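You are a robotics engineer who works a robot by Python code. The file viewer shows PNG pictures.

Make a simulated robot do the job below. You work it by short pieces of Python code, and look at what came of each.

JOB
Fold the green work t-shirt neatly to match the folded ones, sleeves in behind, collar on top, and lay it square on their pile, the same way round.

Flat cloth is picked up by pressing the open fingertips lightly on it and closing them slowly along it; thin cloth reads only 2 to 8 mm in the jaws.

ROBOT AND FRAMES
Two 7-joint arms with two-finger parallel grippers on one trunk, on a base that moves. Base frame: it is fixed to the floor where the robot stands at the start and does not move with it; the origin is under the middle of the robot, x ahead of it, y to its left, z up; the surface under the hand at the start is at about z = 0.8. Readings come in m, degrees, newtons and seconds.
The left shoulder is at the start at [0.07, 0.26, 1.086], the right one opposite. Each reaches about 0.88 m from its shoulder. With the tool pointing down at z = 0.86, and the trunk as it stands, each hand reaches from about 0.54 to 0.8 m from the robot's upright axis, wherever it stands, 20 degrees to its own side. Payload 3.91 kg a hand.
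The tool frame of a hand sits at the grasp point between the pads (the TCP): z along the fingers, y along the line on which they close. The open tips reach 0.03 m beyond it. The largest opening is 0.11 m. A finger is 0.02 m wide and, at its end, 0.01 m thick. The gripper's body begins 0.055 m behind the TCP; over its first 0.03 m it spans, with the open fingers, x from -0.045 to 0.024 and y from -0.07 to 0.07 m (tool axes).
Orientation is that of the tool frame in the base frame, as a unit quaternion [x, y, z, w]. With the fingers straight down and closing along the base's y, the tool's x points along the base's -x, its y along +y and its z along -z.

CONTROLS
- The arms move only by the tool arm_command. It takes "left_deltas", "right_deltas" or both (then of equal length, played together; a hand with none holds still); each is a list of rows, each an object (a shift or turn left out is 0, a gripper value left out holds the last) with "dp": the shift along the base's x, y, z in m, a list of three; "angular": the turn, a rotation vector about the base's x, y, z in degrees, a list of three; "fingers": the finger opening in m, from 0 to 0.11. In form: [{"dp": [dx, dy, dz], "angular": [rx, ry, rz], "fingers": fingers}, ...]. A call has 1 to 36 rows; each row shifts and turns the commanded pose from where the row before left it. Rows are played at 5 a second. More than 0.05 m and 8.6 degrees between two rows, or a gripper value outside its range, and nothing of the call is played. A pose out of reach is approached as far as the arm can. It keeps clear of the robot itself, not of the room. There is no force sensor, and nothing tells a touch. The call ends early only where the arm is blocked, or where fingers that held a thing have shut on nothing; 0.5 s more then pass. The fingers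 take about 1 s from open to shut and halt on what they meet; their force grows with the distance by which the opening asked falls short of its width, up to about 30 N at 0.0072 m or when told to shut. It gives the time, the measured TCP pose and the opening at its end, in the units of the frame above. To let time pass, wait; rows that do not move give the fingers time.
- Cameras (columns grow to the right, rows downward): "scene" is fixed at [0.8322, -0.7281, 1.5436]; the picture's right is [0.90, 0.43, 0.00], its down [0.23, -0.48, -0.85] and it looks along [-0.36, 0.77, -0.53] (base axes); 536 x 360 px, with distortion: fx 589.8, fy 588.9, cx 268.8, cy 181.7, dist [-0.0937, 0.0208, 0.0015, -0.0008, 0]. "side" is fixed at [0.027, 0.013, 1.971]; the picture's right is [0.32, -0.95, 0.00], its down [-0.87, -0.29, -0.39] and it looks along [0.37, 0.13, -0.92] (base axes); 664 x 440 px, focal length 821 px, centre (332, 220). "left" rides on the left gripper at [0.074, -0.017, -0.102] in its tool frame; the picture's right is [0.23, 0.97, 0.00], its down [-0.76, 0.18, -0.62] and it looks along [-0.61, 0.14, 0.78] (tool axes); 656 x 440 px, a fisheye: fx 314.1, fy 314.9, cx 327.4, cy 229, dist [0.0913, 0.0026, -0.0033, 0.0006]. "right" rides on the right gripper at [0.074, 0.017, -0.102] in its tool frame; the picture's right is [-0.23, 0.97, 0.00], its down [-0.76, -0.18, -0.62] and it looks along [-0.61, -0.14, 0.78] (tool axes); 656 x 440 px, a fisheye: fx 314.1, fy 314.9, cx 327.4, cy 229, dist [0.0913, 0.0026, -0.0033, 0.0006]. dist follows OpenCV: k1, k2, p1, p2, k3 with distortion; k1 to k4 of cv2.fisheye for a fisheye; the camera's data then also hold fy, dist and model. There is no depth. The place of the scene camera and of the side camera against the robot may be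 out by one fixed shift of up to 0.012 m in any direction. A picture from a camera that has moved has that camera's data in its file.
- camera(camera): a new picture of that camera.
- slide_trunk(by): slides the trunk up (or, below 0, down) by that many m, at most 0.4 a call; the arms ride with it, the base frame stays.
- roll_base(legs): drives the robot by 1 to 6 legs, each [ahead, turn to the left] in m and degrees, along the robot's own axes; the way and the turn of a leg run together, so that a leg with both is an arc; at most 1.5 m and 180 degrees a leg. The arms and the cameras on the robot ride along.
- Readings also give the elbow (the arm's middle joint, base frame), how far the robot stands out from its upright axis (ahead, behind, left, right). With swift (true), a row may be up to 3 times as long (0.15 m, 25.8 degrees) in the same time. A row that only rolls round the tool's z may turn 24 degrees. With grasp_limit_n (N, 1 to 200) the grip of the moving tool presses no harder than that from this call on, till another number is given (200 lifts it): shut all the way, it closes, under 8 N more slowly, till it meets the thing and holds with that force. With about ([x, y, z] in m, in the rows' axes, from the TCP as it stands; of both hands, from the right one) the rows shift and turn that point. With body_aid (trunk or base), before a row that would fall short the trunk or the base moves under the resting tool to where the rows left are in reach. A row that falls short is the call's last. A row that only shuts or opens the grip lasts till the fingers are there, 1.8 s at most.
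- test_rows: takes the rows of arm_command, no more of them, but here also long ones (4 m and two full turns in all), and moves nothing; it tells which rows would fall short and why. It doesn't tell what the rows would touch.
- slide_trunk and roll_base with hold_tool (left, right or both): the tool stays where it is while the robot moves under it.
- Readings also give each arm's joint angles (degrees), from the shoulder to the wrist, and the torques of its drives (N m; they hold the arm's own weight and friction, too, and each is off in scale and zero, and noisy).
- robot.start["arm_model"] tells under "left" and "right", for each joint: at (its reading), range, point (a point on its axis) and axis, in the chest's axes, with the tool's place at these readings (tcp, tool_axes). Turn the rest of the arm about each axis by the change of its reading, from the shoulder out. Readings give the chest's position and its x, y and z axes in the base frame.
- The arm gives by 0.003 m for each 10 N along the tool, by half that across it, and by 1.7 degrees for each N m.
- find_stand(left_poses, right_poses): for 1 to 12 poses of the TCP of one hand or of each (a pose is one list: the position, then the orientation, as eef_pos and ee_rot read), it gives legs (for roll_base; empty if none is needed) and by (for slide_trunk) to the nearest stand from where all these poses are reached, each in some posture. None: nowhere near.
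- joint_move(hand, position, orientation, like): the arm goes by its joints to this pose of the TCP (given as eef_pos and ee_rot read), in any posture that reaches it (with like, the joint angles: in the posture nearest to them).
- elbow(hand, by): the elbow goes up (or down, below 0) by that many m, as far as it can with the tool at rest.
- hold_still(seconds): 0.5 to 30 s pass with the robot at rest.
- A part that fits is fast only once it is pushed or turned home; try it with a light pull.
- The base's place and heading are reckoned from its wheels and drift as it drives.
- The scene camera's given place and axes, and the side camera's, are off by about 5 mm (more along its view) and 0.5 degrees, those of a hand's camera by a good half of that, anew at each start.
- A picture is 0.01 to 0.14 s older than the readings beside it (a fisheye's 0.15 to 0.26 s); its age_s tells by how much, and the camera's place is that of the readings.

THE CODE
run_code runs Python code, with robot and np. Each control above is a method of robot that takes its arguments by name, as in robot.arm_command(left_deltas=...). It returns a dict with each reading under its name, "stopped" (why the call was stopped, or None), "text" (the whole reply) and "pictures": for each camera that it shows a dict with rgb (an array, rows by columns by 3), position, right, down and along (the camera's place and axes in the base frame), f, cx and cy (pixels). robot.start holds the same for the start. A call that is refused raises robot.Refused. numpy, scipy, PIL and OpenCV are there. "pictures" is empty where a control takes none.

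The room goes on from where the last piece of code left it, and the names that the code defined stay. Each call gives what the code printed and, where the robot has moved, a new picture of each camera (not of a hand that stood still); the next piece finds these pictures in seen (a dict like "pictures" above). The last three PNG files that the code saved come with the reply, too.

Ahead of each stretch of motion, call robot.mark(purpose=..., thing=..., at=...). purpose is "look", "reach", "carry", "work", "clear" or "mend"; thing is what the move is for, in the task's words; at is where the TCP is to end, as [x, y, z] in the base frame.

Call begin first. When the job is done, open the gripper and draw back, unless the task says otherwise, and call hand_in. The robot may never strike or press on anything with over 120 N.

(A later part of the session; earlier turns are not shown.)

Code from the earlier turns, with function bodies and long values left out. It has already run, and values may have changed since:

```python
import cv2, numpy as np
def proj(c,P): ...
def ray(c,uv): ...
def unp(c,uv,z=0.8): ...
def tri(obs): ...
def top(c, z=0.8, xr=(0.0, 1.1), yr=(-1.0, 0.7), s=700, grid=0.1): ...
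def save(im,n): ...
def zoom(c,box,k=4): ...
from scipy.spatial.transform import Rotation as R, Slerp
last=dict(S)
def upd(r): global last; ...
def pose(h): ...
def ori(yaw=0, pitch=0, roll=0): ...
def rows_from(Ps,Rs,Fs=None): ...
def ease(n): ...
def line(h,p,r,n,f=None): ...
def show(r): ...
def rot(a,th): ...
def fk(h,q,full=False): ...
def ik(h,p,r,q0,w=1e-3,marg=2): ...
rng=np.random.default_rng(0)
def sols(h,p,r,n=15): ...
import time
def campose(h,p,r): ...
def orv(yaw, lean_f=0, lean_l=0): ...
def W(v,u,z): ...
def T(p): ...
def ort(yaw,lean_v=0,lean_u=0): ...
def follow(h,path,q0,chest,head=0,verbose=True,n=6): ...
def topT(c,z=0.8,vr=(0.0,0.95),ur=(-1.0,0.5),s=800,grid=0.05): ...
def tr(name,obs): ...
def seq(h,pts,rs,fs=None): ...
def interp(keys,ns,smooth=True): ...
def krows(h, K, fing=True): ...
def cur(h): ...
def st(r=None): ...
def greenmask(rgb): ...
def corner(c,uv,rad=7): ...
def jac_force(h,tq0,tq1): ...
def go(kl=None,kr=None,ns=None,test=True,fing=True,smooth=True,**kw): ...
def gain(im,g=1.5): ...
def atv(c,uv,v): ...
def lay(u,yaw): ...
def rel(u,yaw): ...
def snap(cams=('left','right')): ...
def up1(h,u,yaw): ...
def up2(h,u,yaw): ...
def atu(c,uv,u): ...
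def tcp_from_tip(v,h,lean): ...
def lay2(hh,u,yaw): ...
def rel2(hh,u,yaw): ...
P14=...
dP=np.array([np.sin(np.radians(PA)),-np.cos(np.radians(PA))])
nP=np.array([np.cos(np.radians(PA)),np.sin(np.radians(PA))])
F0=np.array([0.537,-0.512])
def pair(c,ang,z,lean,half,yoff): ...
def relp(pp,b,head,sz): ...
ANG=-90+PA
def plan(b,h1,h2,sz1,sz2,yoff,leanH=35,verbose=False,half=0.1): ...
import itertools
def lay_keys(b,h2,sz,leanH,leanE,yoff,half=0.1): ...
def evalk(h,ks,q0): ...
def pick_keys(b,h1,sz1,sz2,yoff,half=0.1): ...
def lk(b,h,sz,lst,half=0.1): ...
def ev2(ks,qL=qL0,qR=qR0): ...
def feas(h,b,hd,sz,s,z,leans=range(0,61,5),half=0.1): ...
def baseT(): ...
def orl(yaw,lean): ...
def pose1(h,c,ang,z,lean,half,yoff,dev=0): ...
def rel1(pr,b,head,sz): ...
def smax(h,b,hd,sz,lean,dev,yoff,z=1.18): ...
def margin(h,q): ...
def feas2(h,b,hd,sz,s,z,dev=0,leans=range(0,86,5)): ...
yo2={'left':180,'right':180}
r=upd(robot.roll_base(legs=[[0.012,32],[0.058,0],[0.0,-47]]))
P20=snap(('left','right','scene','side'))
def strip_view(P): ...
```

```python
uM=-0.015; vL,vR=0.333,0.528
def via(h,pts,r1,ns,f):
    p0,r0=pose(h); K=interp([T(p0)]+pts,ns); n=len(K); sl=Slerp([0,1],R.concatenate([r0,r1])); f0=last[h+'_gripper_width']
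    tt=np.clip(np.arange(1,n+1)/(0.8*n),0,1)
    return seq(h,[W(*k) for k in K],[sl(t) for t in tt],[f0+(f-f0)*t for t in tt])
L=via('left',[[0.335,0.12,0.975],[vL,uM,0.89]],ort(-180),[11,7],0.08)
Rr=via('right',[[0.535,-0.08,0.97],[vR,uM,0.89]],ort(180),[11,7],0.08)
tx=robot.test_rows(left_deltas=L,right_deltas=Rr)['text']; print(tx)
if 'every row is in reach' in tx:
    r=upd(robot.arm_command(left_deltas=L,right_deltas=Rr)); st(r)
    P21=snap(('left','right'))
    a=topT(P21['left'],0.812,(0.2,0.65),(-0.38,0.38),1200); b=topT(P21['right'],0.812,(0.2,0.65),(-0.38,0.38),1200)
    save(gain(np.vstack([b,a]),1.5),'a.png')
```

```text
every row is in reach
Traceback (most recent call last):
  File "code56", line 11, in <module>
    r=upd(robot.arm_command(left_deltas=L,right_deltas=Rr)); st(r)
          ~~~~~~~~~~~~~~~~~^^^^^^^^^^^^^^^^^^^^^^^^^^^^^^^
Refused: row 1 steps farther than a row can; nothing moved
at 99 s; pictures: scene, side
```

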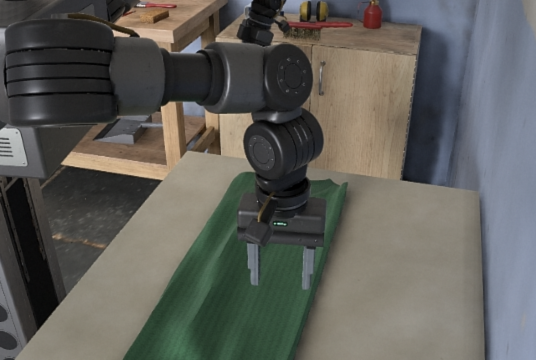

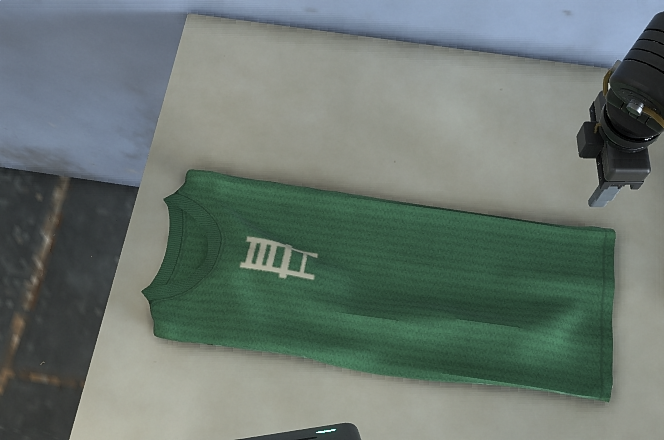

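```python
L=via('left',[[0.335,0.12,0.975],[vL,uM,0.89]],ort(-180),[13,7],0.08)
Rr=via('right',[[0.535,-0.08,0.97],[vR,uM,0.89]],ort(180),[13,7],0.08)
print(max(np.linalg.norm(x['dp']) for x in L+Rr))
r=upd(robot.arm_command(left_deltas=L,right_deltas=Rr)); st(r)
P21=snap(('left','right'))
a=topT(P21['left'],0.812,(0.2,0.65),(-0.38,0.38),1200); b=topT(P21['right'],0.812,(0.2,0.65),(-0.38,0.38),1200)
save(gain(np.vstack([b,a]),1.5),'a.png')
```

```text
0.041615547775316605
stopped None t 104.2
left T [0.333, -0.0155, 0.8902] zdir [-0.001  0.006 -1.   ] yaw 179.9 w 0.0801 q [103.8, -16.7, -116.3, 102.7, -58.0, 6.7, 20.3] tq [19.35, 2.77, 6.27, -1.36, -0.05, 0.02, -0.13]
right T [0.53, -0.0156, 0.8896] zdir [ 0.002  0.006 -1.   ] yaw -179.7 w 0.079 q [102.3, 5.8, -126.0, 83.5, -56.3, 15.8, -3.9] tq [19.78, 1.14, 4.08, -1.43, -0.04, 0.13, 0.07]
base [-0.0461, -0.0033, 17.5] chest [-0.0456, -0.0017, 1.206]
at 104 s; pictures: scene, right, left, side, a.png
```

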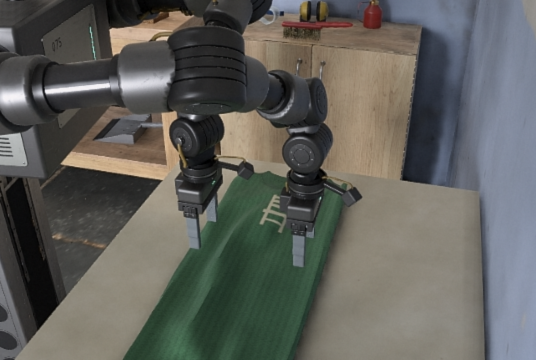

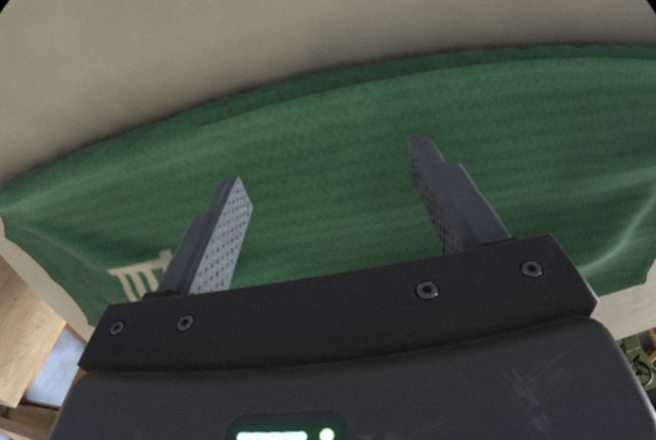

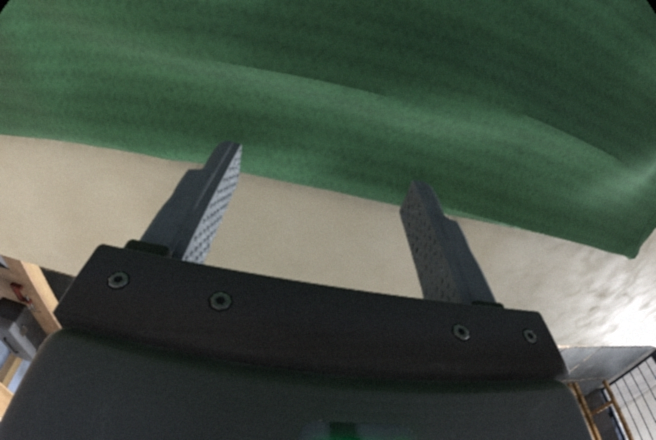

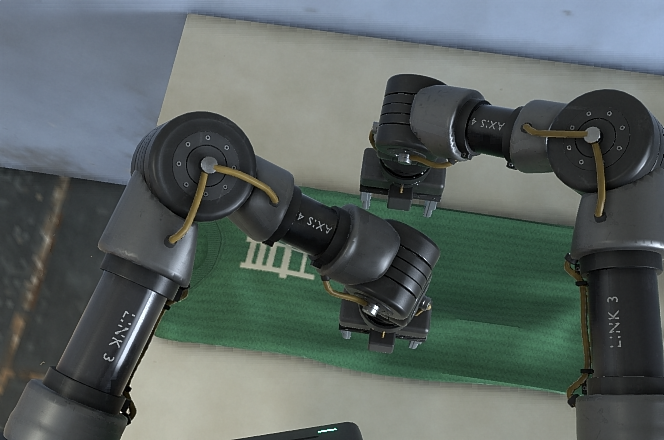

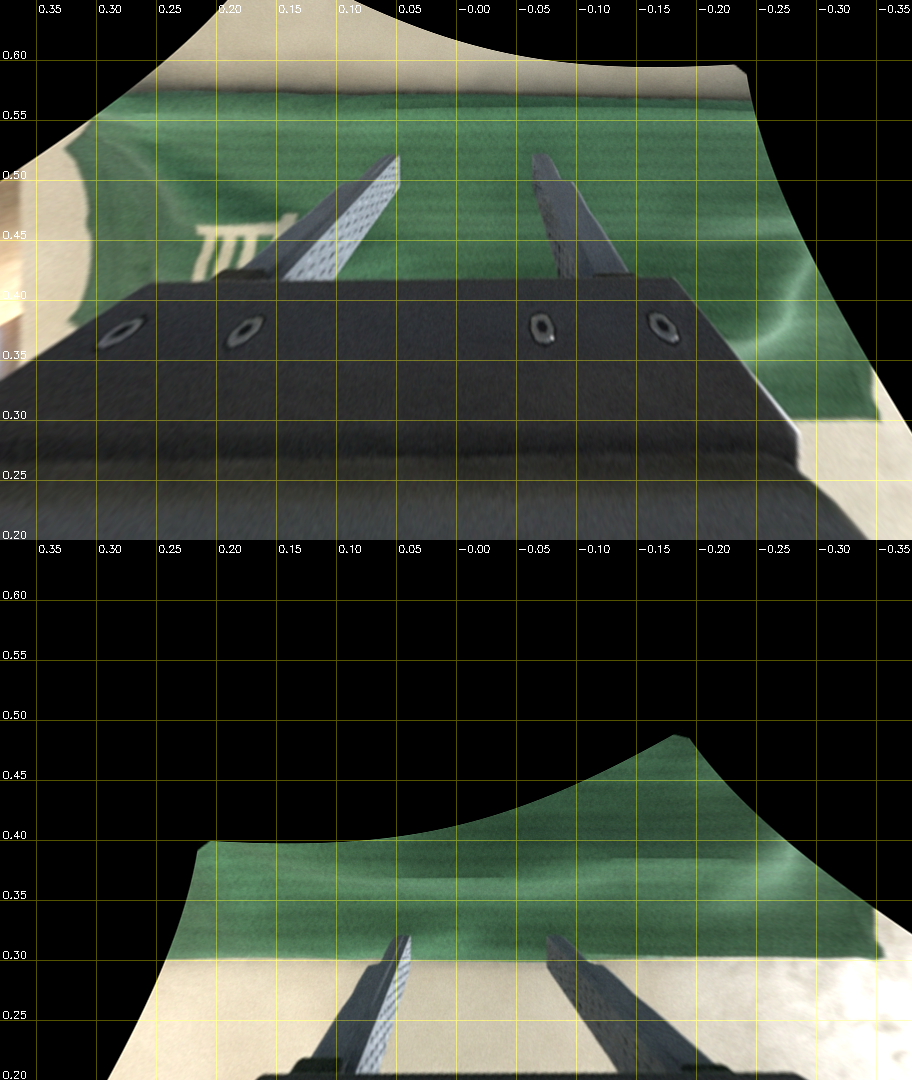

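```python
vR=0.531
r=go([[*cur('left'),-180,0,0,0.08],[vL,uM,0.856,-180,0,0,0.08],[vL,uM,0.845,-180,0,0,0.08]],
     [[*cur('right'),180,0,0,0.08],[vR,uM,0.856,180,0,0,0.08],[vR,uM,0.845,180,0,0,0.08]],[3,3],fing=False,test=False)
tq0={h:last[h+'_joint torques'] for h in ('left','right')}
dl=(0.8335-cur('left')[2])/4; dr=(0.8335-cur('right')[2])/4
r=upd(robot.arm_command(left_deltas=[{'dp':[0,0,dl]}]*4,right_deltas=[{'dp':[0,0,dr]}]*4)); st(r)
print('F',[jac_force(h,tq0[h],last[h+'_joint torques']) for h in ('left','right')])
```

```text
stopped None t 105.8
left T [0.3336, -0.0149, 0.845] zdir [-0.    -0.004 -1.   ] yaw 179.9 w 0.0801 q [96.6, -16.8, -118.4, 99.4, -59.0, 1.5, 17.1] tq [18.92, 1.38, 5.42, -1.05, 0.07, -0.16, -0.14]
right T [0.5306, -0.0152, 0.8448] zdir [-0.004 -0.006 -1.   ] yaw 179.8 w 0.079 q [96.6, 4.7, -126.1, 79.0, -56.4, 13.2, -6.0] tq [20.73, 0.71, 3.97, -1.05, -0.05, -0.03, 0.15]
base [-0.0461, -0.0033, 17.5] chest [-0.0457, -0.0016, 1.2045]
stopped None t 107.0
left T [0.3334, -0.0149, 0.8348] zdir [-0.    -0.004 -1.   ] yaw 179.9 w 0.0801 q [93.0, -15.9, -116.7, 97.8, -62.2, -0.7, 15.0] tq [17.99, 1.02, 5.51, -0.69, 0.13, -0.09, -0.16]
right T [0.531, -0.0149, 0.8356] zdir [-0.005 -0.006 -1.   ] yaw 179.7 w 0.079 q [95.4, 4.3, -126.5, 77.8, -55.8, 12.7, -6.5] tq [18.85, 0.4, 3.47, -1.16, -0.04, -0.07, 0.15]
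base [-0.0461, -0.0033, 17.5] chest [-0.0464, -0.0018, 1.2053]
F [np.float64(1.8347534246989559), np.float64(3.5145576509021224)]
at 107 s; pictures: scene, right, left, side
```

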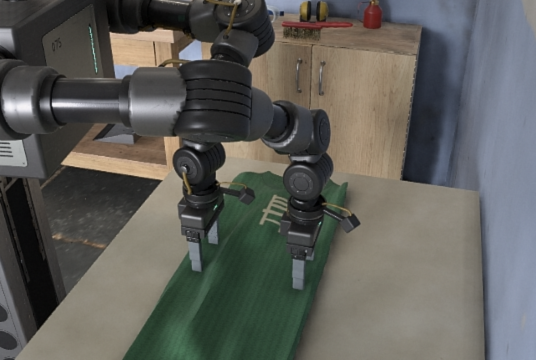

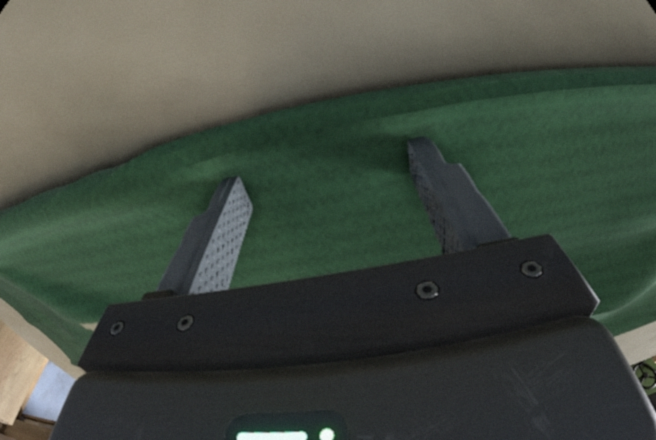

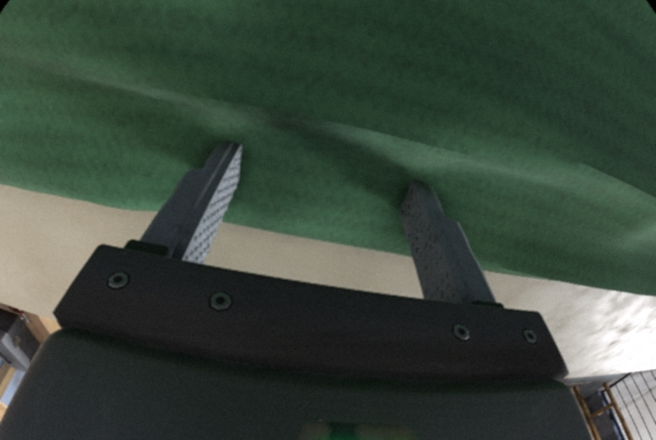

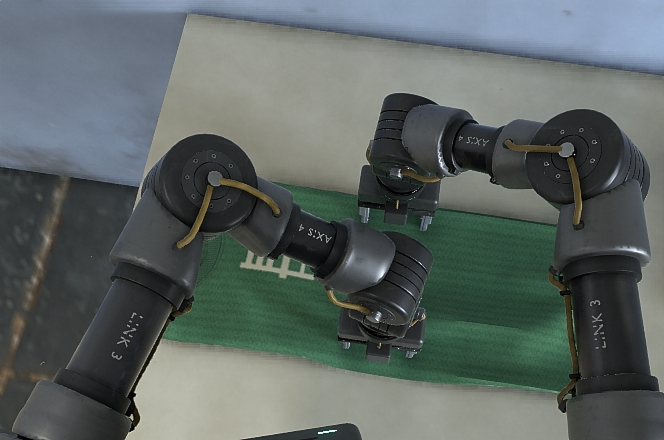

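```python
robot.mark(purpose="work",thing="green work t-shirt, pinch the middle fold",at=pose('right')[0].tolist())
fs=np.linspace(0.079,0.007,17)[1:]
def closing(dz): return [{'dp':[0,0,dz/2]}]*2+[{'dp':[0,0,-0.00002],'fingers':float(f)} for f in fs]+[{'fingers':0.0}]*2
r=upd(robot.arm_command(left_deltas=closing(-0.0026),right_deltas=closing(-0.0018))); st(r)
print('F',[jac_force(h,tq0[h],last[h+'_joint torques']) for h in ('left','right')])
P22=snap(('left','right'))
save(gain(zoom(P22['right'],(200,40,460,240),4),1.7),'a.png')
```

```text
stopped None t 115.1
left T [0.3332, -0.014, 0.8343] zdir [ 0.001 -0.006 -1.   ] yaw -179.8 w 0.007 q [92.8, -15.8, -116.6, 97.8, -62.3, -1.0, 15.2] tq [16.26, 0.3, 5.13, -0.53, 0.53, -0.2, -0.1]
right T [0.5307, -0.0144, 0.8346] zdir [-0.003 -0.006 -1.   ] yaw 179.7 w 0.0083 q [95.2, 4.4, -126.3, 77.7, -55.9, 12.4, -6.5] tq [18.25, 0.82, 2.5, -0.41, -0.38, -0.17, 0.16]
base [-0.0461, -0.0033, 17.5] chest [-0.0471, -0.0014, 1.2051]
F [np.float64(6.065654586534886), np.float64(5.352726582828158)]
at 116 s; pictures: scene, right, left, side, a.png
```

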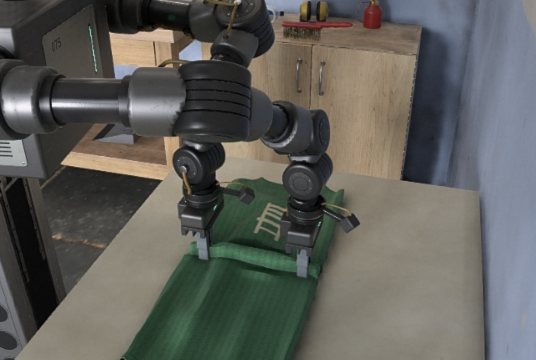

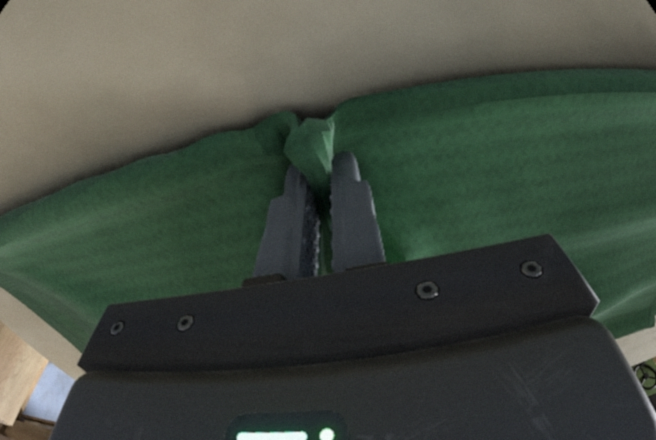

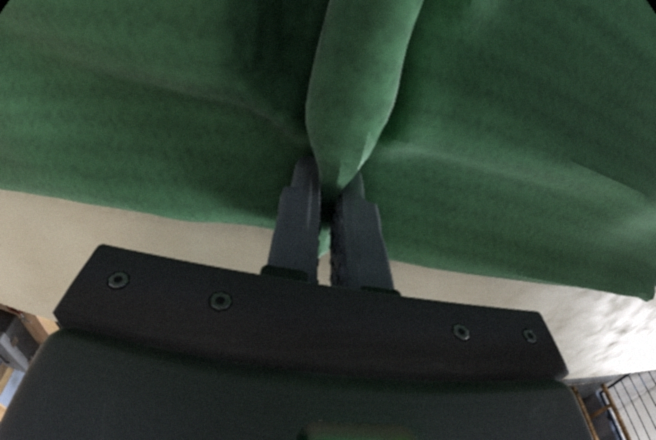

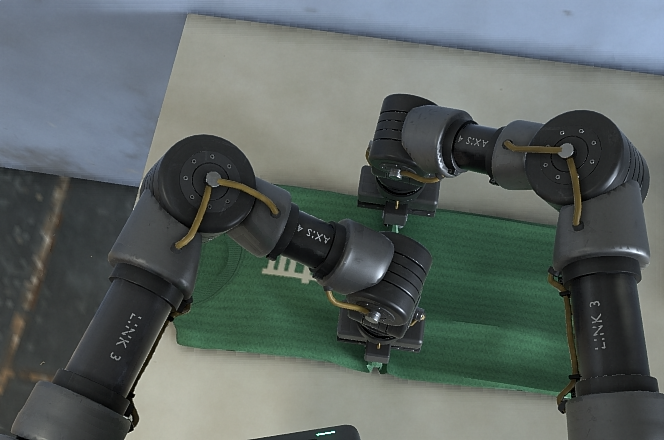

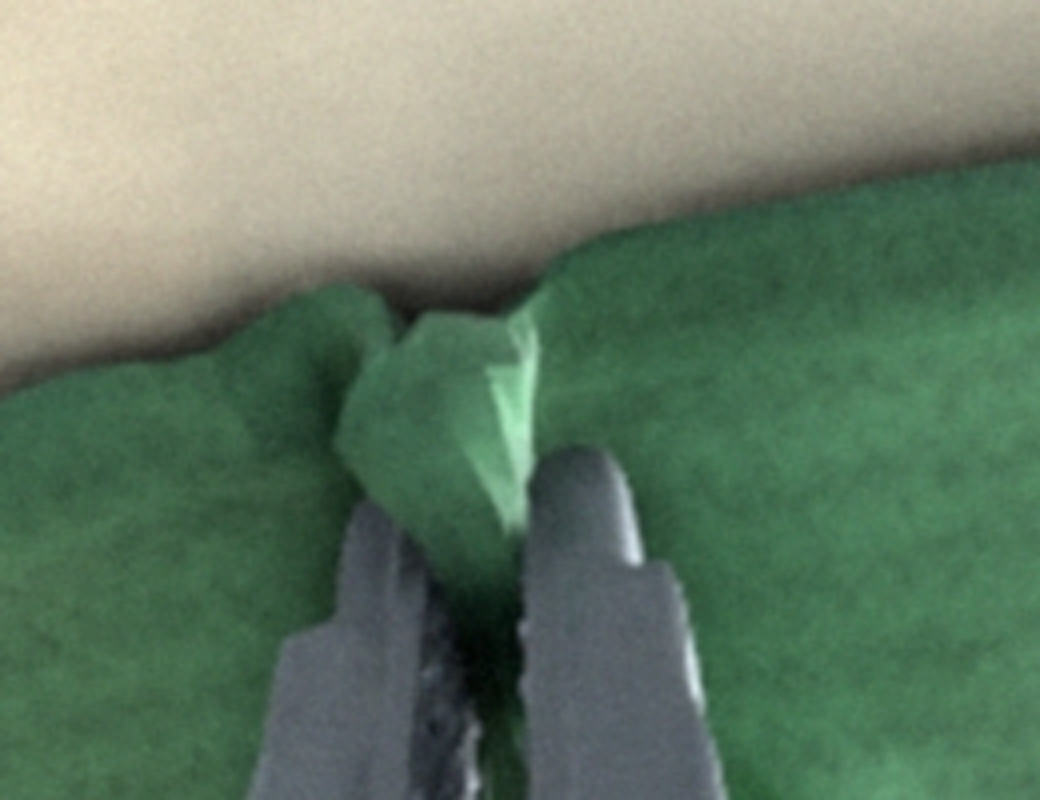

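```python
robot.mark(purpose="work",thing="green work t-shirt, fold in half",at=W(0.532,uM,1.22).tolist())
r=go([[*cur('left'),-180,0,0,0],[0.3325,uM,0.87,-180,0,0,0],[0.3325,uM,1.06,-180,0,0,0]],
     [[*cur('right'),180,0,0,0],[0.532,uM,0.87,180,0,0,0],[0.532,uM,1.06,180,0,0,0]],[4,12])
```

```text
stopped None t 120.7
left T [0.3321, -0.0159, 1.056] zdir [ 0.     0.002 -1.   ] yaw -179.8 w 0.0069 q [119.6, -10.4, -98.3, 105.8, -68.4, 24.3, 21.2] tq [17.46, 4.62, 5.92, -2.83, -0.05, -0.17, -0.02]
right T [0.5314, -0.0156, 1.057] zdir [-0.004  0.002 -1.   ] yaw -179.8 w 0.0083 q [118.3, 7.5, -118.3, 84.5, -68.5, 30.4, -6.7] tq [19.31, 2.46, 4.78, -2.86, -0.08, -0.1, 0.16]
base [-0.0461, -0.0033, 17.5] chest [-0.0455, -0.0016, 1.2051]
at 121 s; pictures: scene, right, left, side
```

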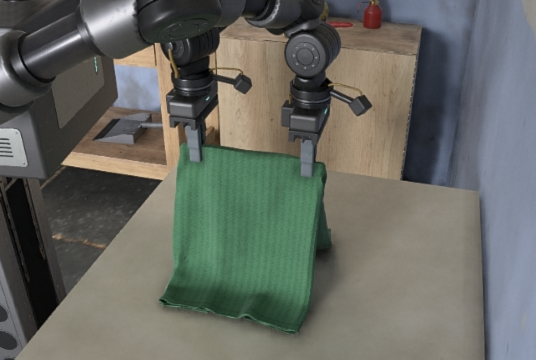

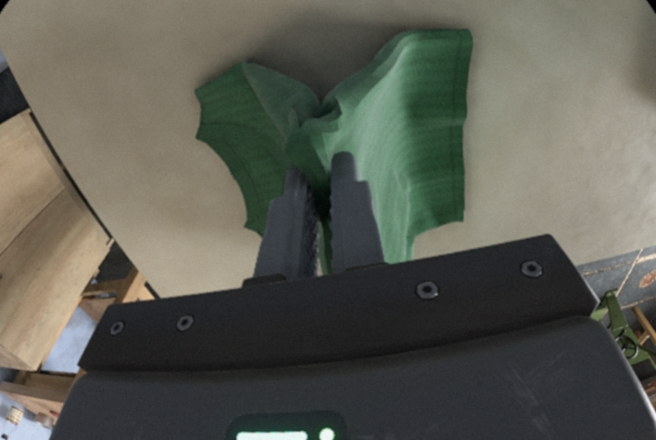

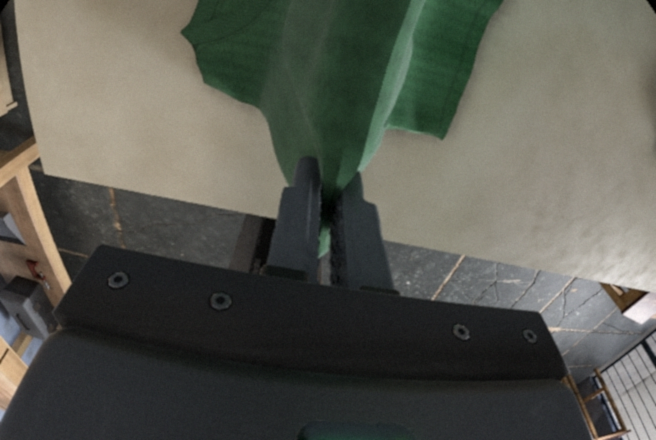

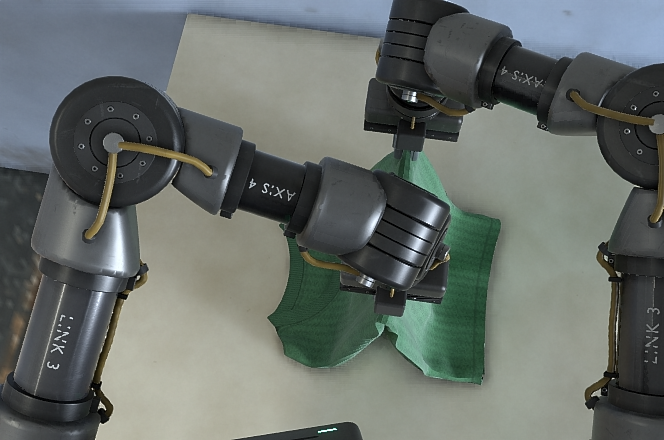

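```python
r=go([[*cur('left'),-180,0,0,0],[0.3325,uM,1.215,-180,0,0,0]],
     [[*cur('right'),180,0,0,0],[0.532,uM,1.215,180,0,0,0]],[11])
if r is None:
    r=upd(robot.slide_trunk(by=0.155)); st(r)
P23=snap(('left','right','scene','side'))
save(gain(zoom(P23['scene'],(130,30,380,310),4),1.5),'a.png')
```

```text
stopped None t 124.2
left T [0.3311, -0.0155, 1.2164] zdir [ 0.  0. -1.] yaw 179.7 w 0.0069 q [141.7, -7.8, -97.9, 95.1, -66.7, 49.3, 11.8] tq [14.61, 8.21, 4.19, -5.11, -0.01, -0.14, -0.01]
right T [0.5308, -0.0139, 1.2162] zdir [ 0.002 -0.    -1.   ] yaw -179.9 w 0.0083 q [136.8, -0.4, -129.6, 71.8, -70.1, 56.0, -17.2] tq [17.78, 4.25, 1.85, -4.47, -0.06, -0.17, 0.14]
base [-0.0461, -0.0033, 17.5] chest [-0.0463, -0.0017, 1.2055]
at 125 s; pictures: scene, right, left, side, a.png
```

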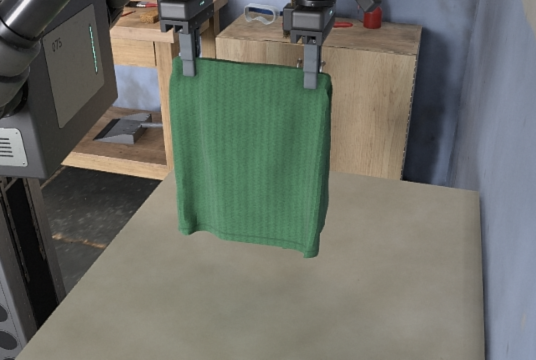

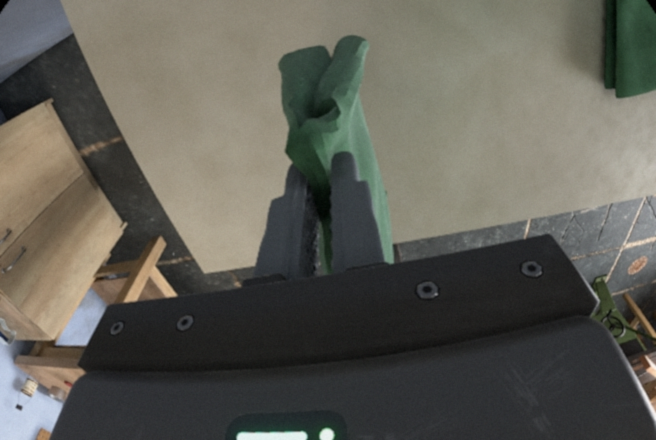

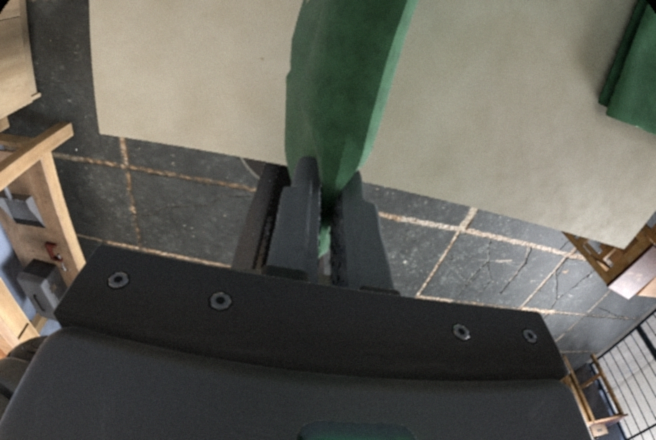

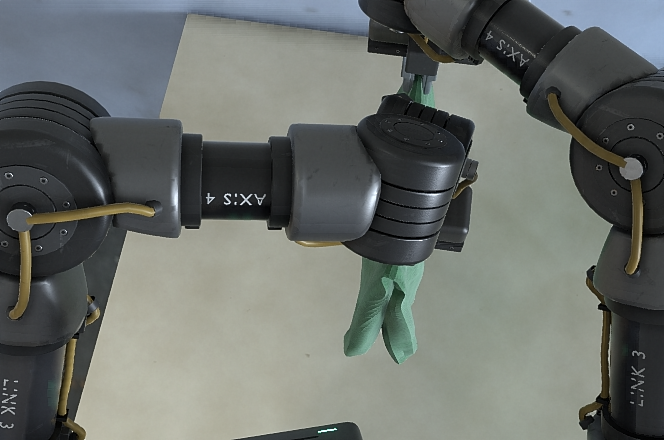

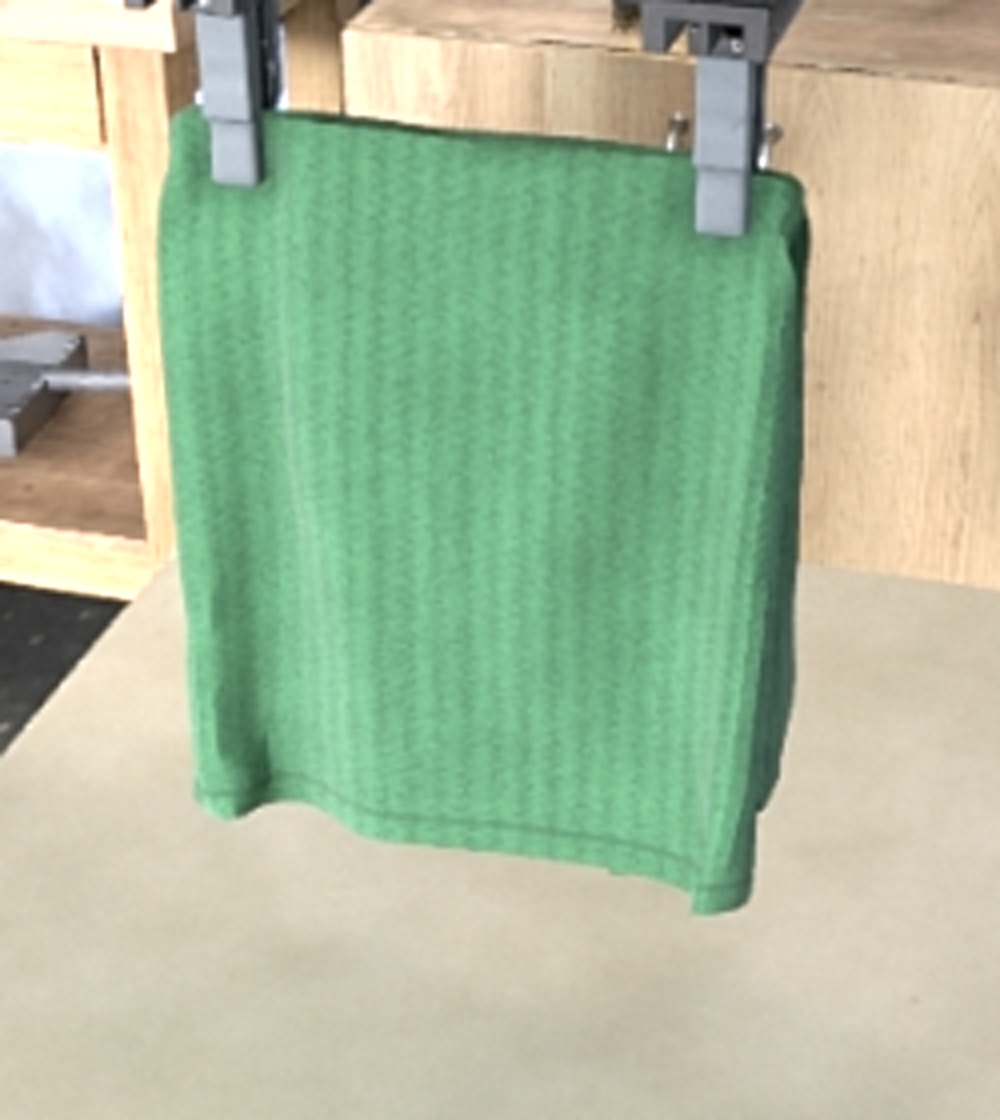

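```python
c=P23['scene']
print('hem',atu(c,(240,241),-0.04),atu(c,(190,232),-0.04),atu(c,(312,257),-0.04),'top',atu(c,(250,63),-0.015),atu(c,(172,62),-0.015),atu(c,(331,78),-0.015))
def simulate(rowsB,start,par,Tend=2.6,lean=55,Lc=0.315,N=18,dt=0.001,rec=False):
    # rowsB: (B,n,2) ds,dh ; par: dict of (B,) ell,mu,damp,tau
    B=rowsB.shape[0]; ds=Lc/N; ell,mu,dmp,tau=[par[k][:,None] for k in ('ell','mu','damp','tau')]
    way=np.concatenate([np.zeros((B,1,2)),np.cumsum(rowsB,1)],1)+np.asarray(start,float).reshape(-1,1,2)
    td=np.array([np.sin(np.radians(lean)),-np.cos(np.radians(lean))])
    x=way[:,:1]+np.zeros((B,N+2,2)); x[:,0]-=td*ds; x[:,2:,1]-=ds*np.arange(1,N+1); v=np.zeros_like(x)
    h1=way[:,0].copy(); h2=h1.copy(); kb=9.81*ell**3/ds**4; w=np.ones(N+2); w[:2]=0; R_=[]
    pre=700
    for it in range(-pre,int(Tend/dt)):
        t=max(it,0)*dt/0.2; i=min(int(t),way.shape[1]-2); f=min(t-i,1); aim=way[:,i]*(1-f)+way[:,i+1]*f
        h1+=(aim-h1)*dt/(tau/2); h2+=(h1-h2)*dt/(tau/2)
        d2=x[:,2:]-2*x[:,1:-1]+x[:,:-2]+0.004*(v[:,2:]-2*v[:,1:-1]+v[:,:-2]); a=np.zeros_like(x); a[:,2:]-=d2; a[:,1:-1]+=2*d2; a[:,:-2]-=d2
        a*=kb[...,None]; a[...,1]-=9.81
        v+=a*dt; v*=(1-(dmp if it>=0 else 12+0*dmp)*dt)[...,None]
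        p=x+v*dt; p[:,1]=h2; p[:,0]=h2-td*ds
        for rep in range(2):
            for o in (1,2):
                ia=np.arange(o,N+1,2); d=p[:,ia+1]-p[:,ia]; l=np.linalg.norm(d,axis=-1,keepdims=True); cr=d*(1-ds/l)/(w[ia]+w[ia+1])[None,:,None]
                p[:,ia]+=cr*w[ia][None,:,None]; p[:,ia+1]-=cr*w[ia+1][None,:,None]
        g=0.008-0.03*np.clip((p[...,0]-0.35)/0.02,0,1)-0.03*np.clip((-p[...,0])/0.02,0,1)
        pen=np.maximum(g-p[...,1],0); pen[:,:2]=0; p[...,1]+=pen
        sl=p[...,0]-x[...,0]; p[...,0]-=np.sign(sl)*np.minimum(np.abs(sl),mu*pen)
        v=(p-x)/dt; x=p
        if rec and it>=0 and it%50==0: R_.append(x.copy())
    return (x,np.array(R_)) if rec else x
grid=list(itertools.product((0.028,0.05),(0.4,1.0),(0.2,1.2),(0.1,0.22)))
def mkpar(n): 
    g=np.array(grid*n); return dict(ell=g[:,0],mu=g[:,1],damp=g[:,2],tau=g[:,3])
cands={
 'a':((0.0,0.36),[(0.09,0),(0.10,0),(0,-0.10),(0,-0.09),(0,0)]),
 'b':((0.0,0.36),[(0.09,0),(0.10,-0.03),(0,-0.12),(0,-0.04),(0,0)]),
 'c':((-0.05,0.36),[(0.12,0),(0.12,0),(0,-0.10),(0,-0.09),(0,0)]),
 'd':((-0.05,0.36),[(0.12,0),(0.12,-0.03),(0,-0.12),(0,-0.04),(0,0)]),
 'e':((-0.09,0.36),[(0.14,0),(0.14,0),(0,-0.10),(0,-0.09),(0,0)]),
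 'f':((-0.05,0.36),[(0.12,0),(0.12,0),(0,-0.05),(0,-0.14),(0,0)]),
 'g':((-0.05,0.36),[(0.12,0),(0.12,0),(0,-0.14),(0,-0.05),(0,0)]),
 'h':((-0.11,0.36),[(0.09,0),(0.11,0),(0.10,0),(0,-0.10),(0,-0.09)]),
}
t0=time.time(); ng=len(grid)
rb=np.repeat(np.array([c[1] for c in cands.values()],float),ng,0); stt=np.repeat(np.array([c[0] for c in cands.values()]),ng,0)
x=simulate(rb,stt,mkpar(len(cands)),Tend=2.0)
for i,k in enumerate(cands): print(k,x[i*ng:(i+1)*ng,-1,0].round(2))
print(time.time()-t0)
```

```text
hem [ 0.414 -0.04   0.88 ] [ 0.315 -0.04   0.881] [ 0.55  -0.04   0.872] top [ 0.431 -0.015  1.216] [ 0.298 -0.015  1.205] [ 0.561 -0.015  1.205]
a [0.24 0.21 0.21 0.18 0.24 0.2  0.2  0.17 0.25 0.21 0.21 0.18 0.24 0.2  0.21 0.18]
b [0.2  0.17 0.17 0.14 0.17 0.15 0.15 0.12 0.19 0.16 0.17 0.14 0.17 0.14 0.15 0.13]
c [0.3  0.23 0.24 0.2  0.28 0.22 0.23 0.18 0.32 0.24 0.24 0.19 0.29 0.22 0.23 0.18]
d [0.23 0.19 0.18 0.15 0.2  0.16 0.16 0.13 0.21 0.18 0.18 0.15 0.19 0.15 0.16 0.13]
e [0.35 0.26 0.26 0.21 0.31 0.24 0.25 0.19 0.39 0.28 0.26 0.2  0.4  0.24 0.24 0.19]
f [0.35 0.34 0.37 0.33 0.38 0.34 0.37 0.25 0.37 0.36 0.38 0.35 0.39 0.36 0.38 0.29]
g [0.25 0.2  0.21 0.17 0.24 0.19 0.19 0.15 0.25 0.2  0.21 0.17 0.23 0.18 0.2  0.15]
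h [0.34 0.34 0.3  0.24 0.37 0.32 0.3  0.23 0.37 0.35 0.37 0.27 0.38 0.33 0.34 0.26]
1.2313578128814697
at 125 s; pictures: none, as the robot has not moved
```

```python
grid=list(itertools.product((0.028,0.05),(0.6,),(0.2,1.3),(0.08,0.16,0.25))); ng=len(grid)
SM=0.18
def decode(z):
    # z: s0, s1, s2, s3, s4, h1..h5 ; ends at (0.165,0.16)
    s=np.clip(np.r_[z[:5],0.175,0.165],-0.14,SM); h=np.clip(np.r_[0.365,z[5:10],0.16],0.16,0.40)
    Pn=np.stack([s,h],1); d=np.diff(Pn,axis=0); return Pn,d
mu_=np.array([-0.07,0.05,0.18,0.18,0.18,0.365,0.365,0.31,0.18,0.16]); sg=np.array([0.04,0.04,0.03,0.02,0.02,0.015,0.02,0.04,0.04,0.02])
t0=time.time()
for itr in range(9):
    Z=mu_+sg*rng.standard_normal((40,10)); Z[0]=mu_
    dec=[decode(z) for z in Z]
    rb=np.repeat(np.array([d[1] for d in dec]),ng,0); stt=np.repeat(np.array([d[0][0] for d in dec]),ng,0)
    x=simulate(rb,stt,mkpar(len(Z)),Tend=1.9); tip=x[:,-1,0].reshape(len(Z),ng)
    mx=np.array([np.linalg.norm(d[1],axis=1).max() for d in dec])
    sc=np.minimum(tip,0.385).mean(1)+0.7*np.minimum(tip,0.385).min(1)-3*np.maximum(mx-0.13,0)
    o=np.argsort(-sc)[:8]; mu_=Z[o].mean(0); sg=0.6*sg+0.5*Z[o].std(0)
    if time.time()-t0>100: break
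print(time.time()-t0); Pn,d=decode(mu_); print(Pn.round(3)); 
x=simulate(np.repeat(d[None],ng,0),np.repeat(Pn[:1],ng,0),mkpar(1),Tend=1.9); print(x[:,-1,0].round(3))
```

```text
31.00406050682068
[[-0.067  0.365]
 [ 0.056  0.376]
 [ 0.18   0.371]
 [ 0.178  0.336]
 [ 0.18   0.232]
 [ 0.175  0.16 ]
 [ 0.165  0.16 ]]
[0.334 0.325 0.311 0.35  0.336 0.293 0.344 0.339 0.319 0.36  0.344 0.3  ]
at 125 s; pictures: none, as the robot has not moved
```

```python
robot.mark(purpose="carry",thing="green work t-shirt, to the pile",at=W(0.44,-0.55,0.88).tolist())
r=upd(robot.roll_base(legs=[[0.0,-45],[0.07,-10]])); st(r); print(baseT())
```

```text
stopped None t 128.5
left T [0.2005, -0.3552, 1.2189] zdir [ 0.002 -0.004 -1.   ] yaw 124.7 w 0.0069 q [141.7, -7.8, -97.9, 95.1, -66.8, 49.3, 11.8] tq [12.93, 8.38, 3.56, -5.67, 0.13, -0.31, -0.03]
right T [0.3165, -0.5179, 1.2187] zdir [ 0.    -0.007 -1.   ] yaw 124.7 w 0.0078 q [136.7, -0.5, -129.5, 71.7, -70.2, 56.0, -17.0] tq [15.92, 4.6, 1.49, -4.93, -0.25, -0.22, 0.24]
base [0.0088, -0.0335, -38.0] chest [0.0083, -0.033, 1.2055]
(array([ 0.003, -0.035]), -47.7, array([ 0.003, -0.034,  1.206]))
at 129 s; pictures: scene, right, left, side
```

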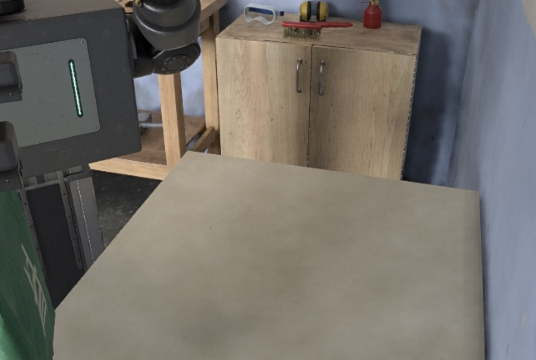

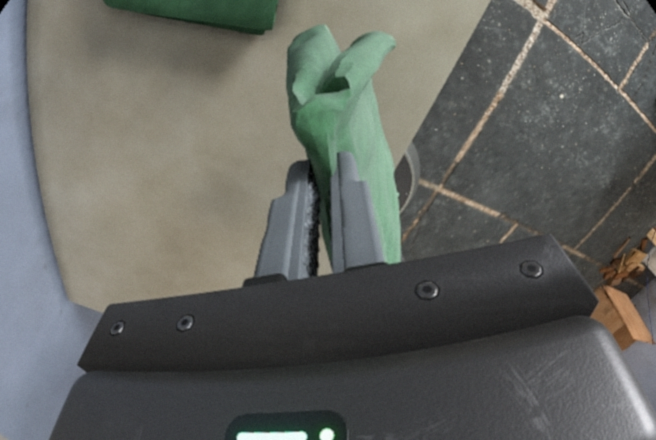

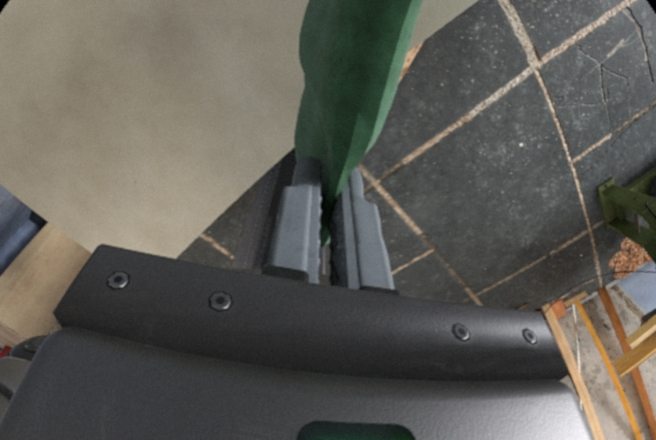

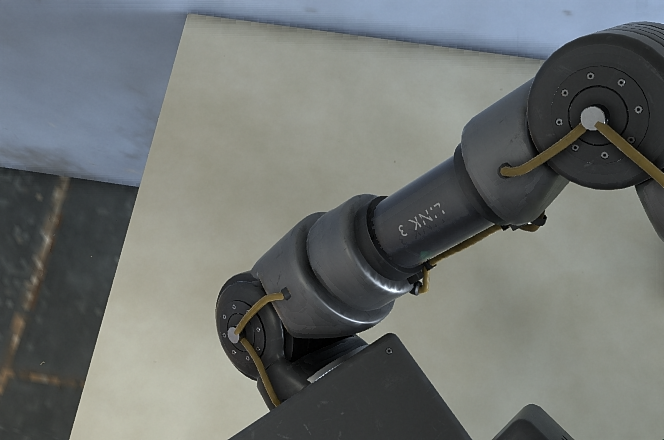

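```python
P24=dict(seen)
print(proj(P24['scene'],[W(0.095,0.08,0.8),W(0.095,0.08,0.92)]))
def smax2(h,b,hd,sz,lean,dev,z):
    q=np.array([110,10,-130,80,-30,20,-120] if h=='left' else [115,0,-125,80,-75,10,110],float); ok=[]
    for s in np.arange(-0.16,0.32,0.01):
        q2,e=ik(h,*rel1(pose1(h,F0+s*dP,ANG,z,lean,0.1,180,dev),b,hd,sz),q,w=3e-4,marg=2)
        if e<0.0015 and q2[3]>20: ok.append(round(float(s),2)); q=q2
    return (min(ok),max(ok)) if ok else None
for b in ((0.003,-0.035),(0.016,-0.05)):
  for sz in (1.205,):
    for z in (1.2,1.0):
      for lean,dev in ((30,0),(45,0),(60,0),(60,12),(75,12)):
        print(b,sz,z,lean,dev,smax2('left',b,-47.7,sz,lean,dev,z),smax2('right',b,-47.7,sz,lean,dev,z))
```

```text
[[120.475 213.791]
 [112.976 167.039]]
(0.003, -0.035) 1.205 1.2 30 0 (-0.16, 0.03) None
(0.003, -0.035) 1.205 1.2 45 0 (-0.16, 0.1) None
(0.003, -0.035) 1.205 1.2 60 0 (-0.16, 0.15) None
(0.003, -0.035) 1.205 1.2 60 12 (-0.16, 0.16) (-0.01, 0.26)
(0.003, -0.035) 1.205 1.2 75 12 (-0.16, 0.2) (0.06, 0.31)
(0.003, -0.035) 1.205 1.0 30 0 (-0.16, 0.07) (-0.05, 0.11)
(0.003, -0.035) 1.205 1.0 45 0 (-0.16, 0.12) (0.04, 0.15)
(0.003, -0.035) 1.205 1.0 60 0 (-0.16, 0.15) (0.11, 0.19)
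(0.003, -0.035) 1.205 1.0 60 12 (-0.16, 0.17) (0.03, 0.28)
(0.003, -0.035) 1.205 1.0 75 12 (-0.08, 0.18) (0.1, 0.3)
(0.016, -0.05) 1.205 1.2 30 0 (-0.16, 0.06) None
(0.016, -0.05) 1.205 1.2 45 0 (-0.16, 0.12) None
(0.016, -0.05) 1.205 1.2 60 0 (-0.16, 0.17) (0.12, 0.2)
(0.016, -0.05) 1.205 1.2 60 12 (-0.16, 0.18) (-0.01, 0.29)
(0.016, -0.05) 1.205 1.2 75 12 (-0.16, 0.22) (0.07, 0.31)
(0.016, -0.05) 1.205 1.0 30 0 (-0.16, 0.1) (-0.06, 0.16)
(0.016, -0.05) 1.205 1.0 45 0 (-0.16, 0.15) (0.04, 0.2)
(0.016, -0.05) 1.205 1.0 60 0 (-0.16, 0.18) (0.12, 0.23)
(0.016, -0.05) 1.205 1.0 60 12 (-0.16, 0.19) (0.04, 0.31)
(0.016, -0.05) 1.205 1.0 75 12 (-0.06, 0.2) (0.11, 0.31)
at 129 s; pictures: none, as the robot has not moved
```

```python
r=upd(robot.roll_base(legs=[[0.026,3.5]])); st(r); print(baseT())
b,hd,ch=baseT()
for z in (1.2,1.0):
    for lean,dev in ((30,0),(30,12),(45,0),(45,12),(60,12),(70,12),(70,20)):
        print(z,lean,dev,smax2('left',ch[:2],hd,ch[2],lean,dev,z),smax2('right',ch[:2],hd,ch[2],lean,dev,z))
```

```text
stopped None t 132.9
left T [0.2394, -0.3657, 1.2173] zdir [ 0.001  0.002 -1.   ] yaw 128.4 w 0.0069 q [141.7, -7.7, -97.9, 95.0, -66.8, 49.4, 11.7] tq [14.84, 8.02, 3.57, -5.61, 0.02, -0.15, -0.13]
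right T [0.3648, -0.5209, 1.2164] zdir [ 0.002 -0.001 -1.   ] yaw 128.2 w 0.0078 q [136.7, -0.6, -129.6, 71.6, -70.3, 56.1, -17.0] tq [17.61, 3.91, 2.08, -4.35, -0.11, -0.14, 0.25]
base [0.0316, -0.0567, -34.0] chest [0.0304, -0.0531, 1.2054]
(array([ 0.022, -0.061]), -43.7, array([ 0.021, -0.057,  1.205]))
1.2 30 0 (-0.16, 0.05) (-0.09, 0.11)
1.2 30 12 (-0.16, 0.05) (-0.16, 0.17)
1.2 45 0 (-0.16, 0.11) (-0.01, 0.19)
1.2 45 12 (-0.16, 0.12) (-0.11, 0.26)
1.2 60 12 (-0.16, 0.17) (-0.03, 0.31)
1.2 70 12 (-0.16, 0.2) (0.03, 0.31)
1.2 70 20 (-0.16, 0.2) (-0.03, 0.31)
1.0 30 0 (-0.16, 0.08) (-0.11, 0.2)
1.0 30 12 (-0.16, 0.09) (-0.15, 0.24)
1.0 45 0 (-0.16, 0.13) (0.0, 0.25)
1.0 45 12 (-0.16, 0.14) (-0.06, 0.31)
1.0 60 12 (-0.16, 0.18) (0.03, 0.31)
1.0 70 12 (-0.12, 0.19) (0.09, 0.31)
1.0 70 20 (-0.15, 0.2) (0.06, 0.31)
at 133 s; pictures: scene, right, left, side
```

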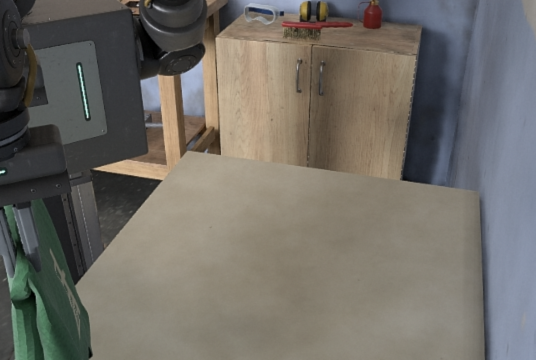

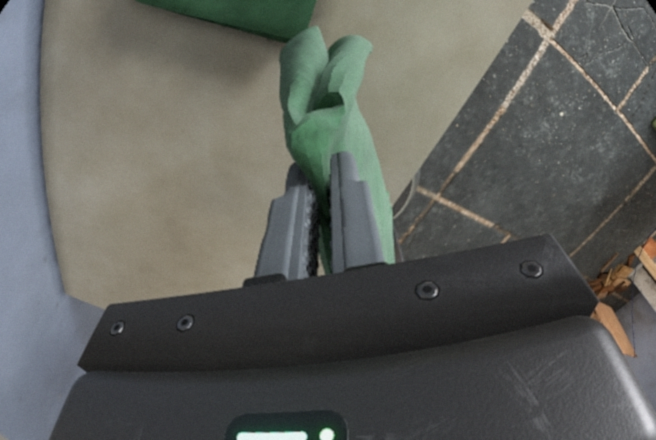

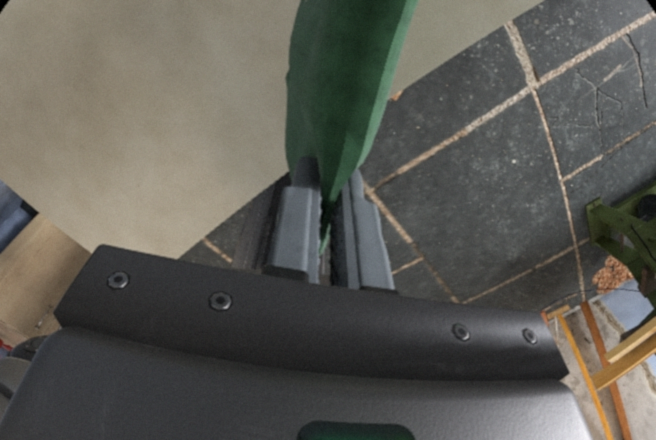

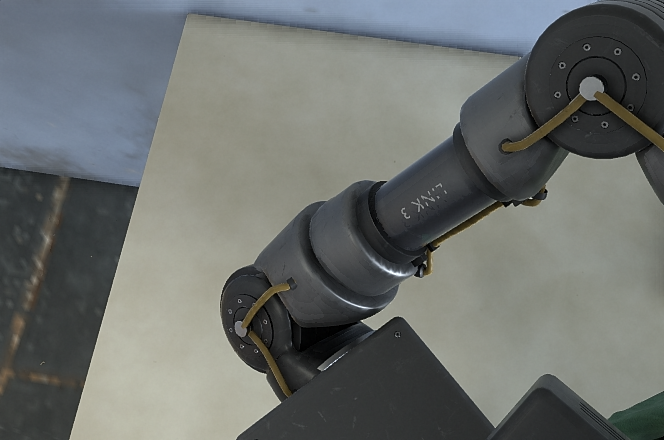

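```python
HALF=0.0998
def pair_rows(K,fing=None):
    # K rows: v,u,ztip,ang,lean,dev
    a={}
    for h in ('left','right'):
        ps=[pose1(h,k[:2],k[3],k[2],k[4],HALF,180,k[5]) for k in K]
        a[h+'_deltas']=seq(h,[p for p,_ in ps],[o for _,o in ps],fing)
    return a
def pair_now():
    tips={h:T(pose(h)[0]+pose(h)[1].apply([0,0,0.03])) for h in ('left','right')}
    c=(tips['left']+tips['right'])/2; n=tips['right']-tips['left']
    return c,np.degrees(np.arctan2(n[1],n[0]))+90,np.linalg.norm(n),n[2]
def onp(s,lat=0): return F0+s*dP+lat*nP
def maxstep(a): return max(np.linalg.norm(x['dp']) for v in a.values() for x in v),max(np.linalg.norm(x['angular']) for v in a.values() for x in v)
c,ang,sp,dz=pair_now(); print(c,ang,sp,dz)
n=26; e=ease(n)[1:]
k0=np.array([c[0],c[1],c[2],ang,0,0]); k1=np.array([*onp(-0.03),1.2,ANG,44,12])
K=k0+(k1-k0)*e[:,None]; K[:,4]=44*e**1.6; K[:,5]=12*e**2
a=pair_rows(K); print(maxstep(a)); tx=robot.test_rows(**a)['text']; print(tx)
if 'every row is in reach' in tx:
    r=upd(robot.arm_command(**a)); st(r); print(pair_now())
    sw=[]
    for i in range(6):
        q=robot.camera(camera='right'); sw.append((q['t'],q['pictures']['right']))
    print([(t,p['age_s']) for t,p in sw])
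    save(np.vstack([np.hstack([p['rgb'][:300,120:560] for t,p in sw[j:j+3]]) for j in (0,3)]),'a.png')
```

```text
[ 0.302 -0.443  1.187] 38.925691132571686 0.19967292955960853 -0.0008999999309926565
(np.float64(0.020378735942281956), np.float64(5.757467606404179))
every row is in reach
stopped None t 141.0
left T [0.6289, -0.4519, 1.2205] zdir [ 0.217 -0.66  -0.719] yaw 18.2 w 0.0066 q [129.7, 20.8, -123.7, 82.9, -38.8, 11.4, -135.4] tq [23.54, -0.42, 6.3, -5.19, 1.13, -0.7, -0.16]
right T [0.4295, -0.4738, 1.2209] zdir [ 0.221 -0.655 -0.722] yaw 18.4 w 0.0074 q [141.4, -15.1, -122.4, 84.9, -74.8, 16.4, 117.0] tq [14.81, 8.22, 0.46, -4.36, -1.03, -0.87, 0.19]
base [0.0315, -0.0567, -34.0] chest [0.0324, -0.0531, 1.2053]
(array([ 0.536, -0.483,  1.199]), np.float64(-83.76953690620715), np.float64(0.20049755235971084), np.float64(0.00030276327239509015))
Traceback (most recent call last):
  File "code67", line 25, in <module>
    q=robot.camera(camera='right'); sw.append((q['t'],q['pictures']['right']))
                                               ~^^^^^
KeyError: 't'
at 141 s; pictures: scene, right, left, side
```

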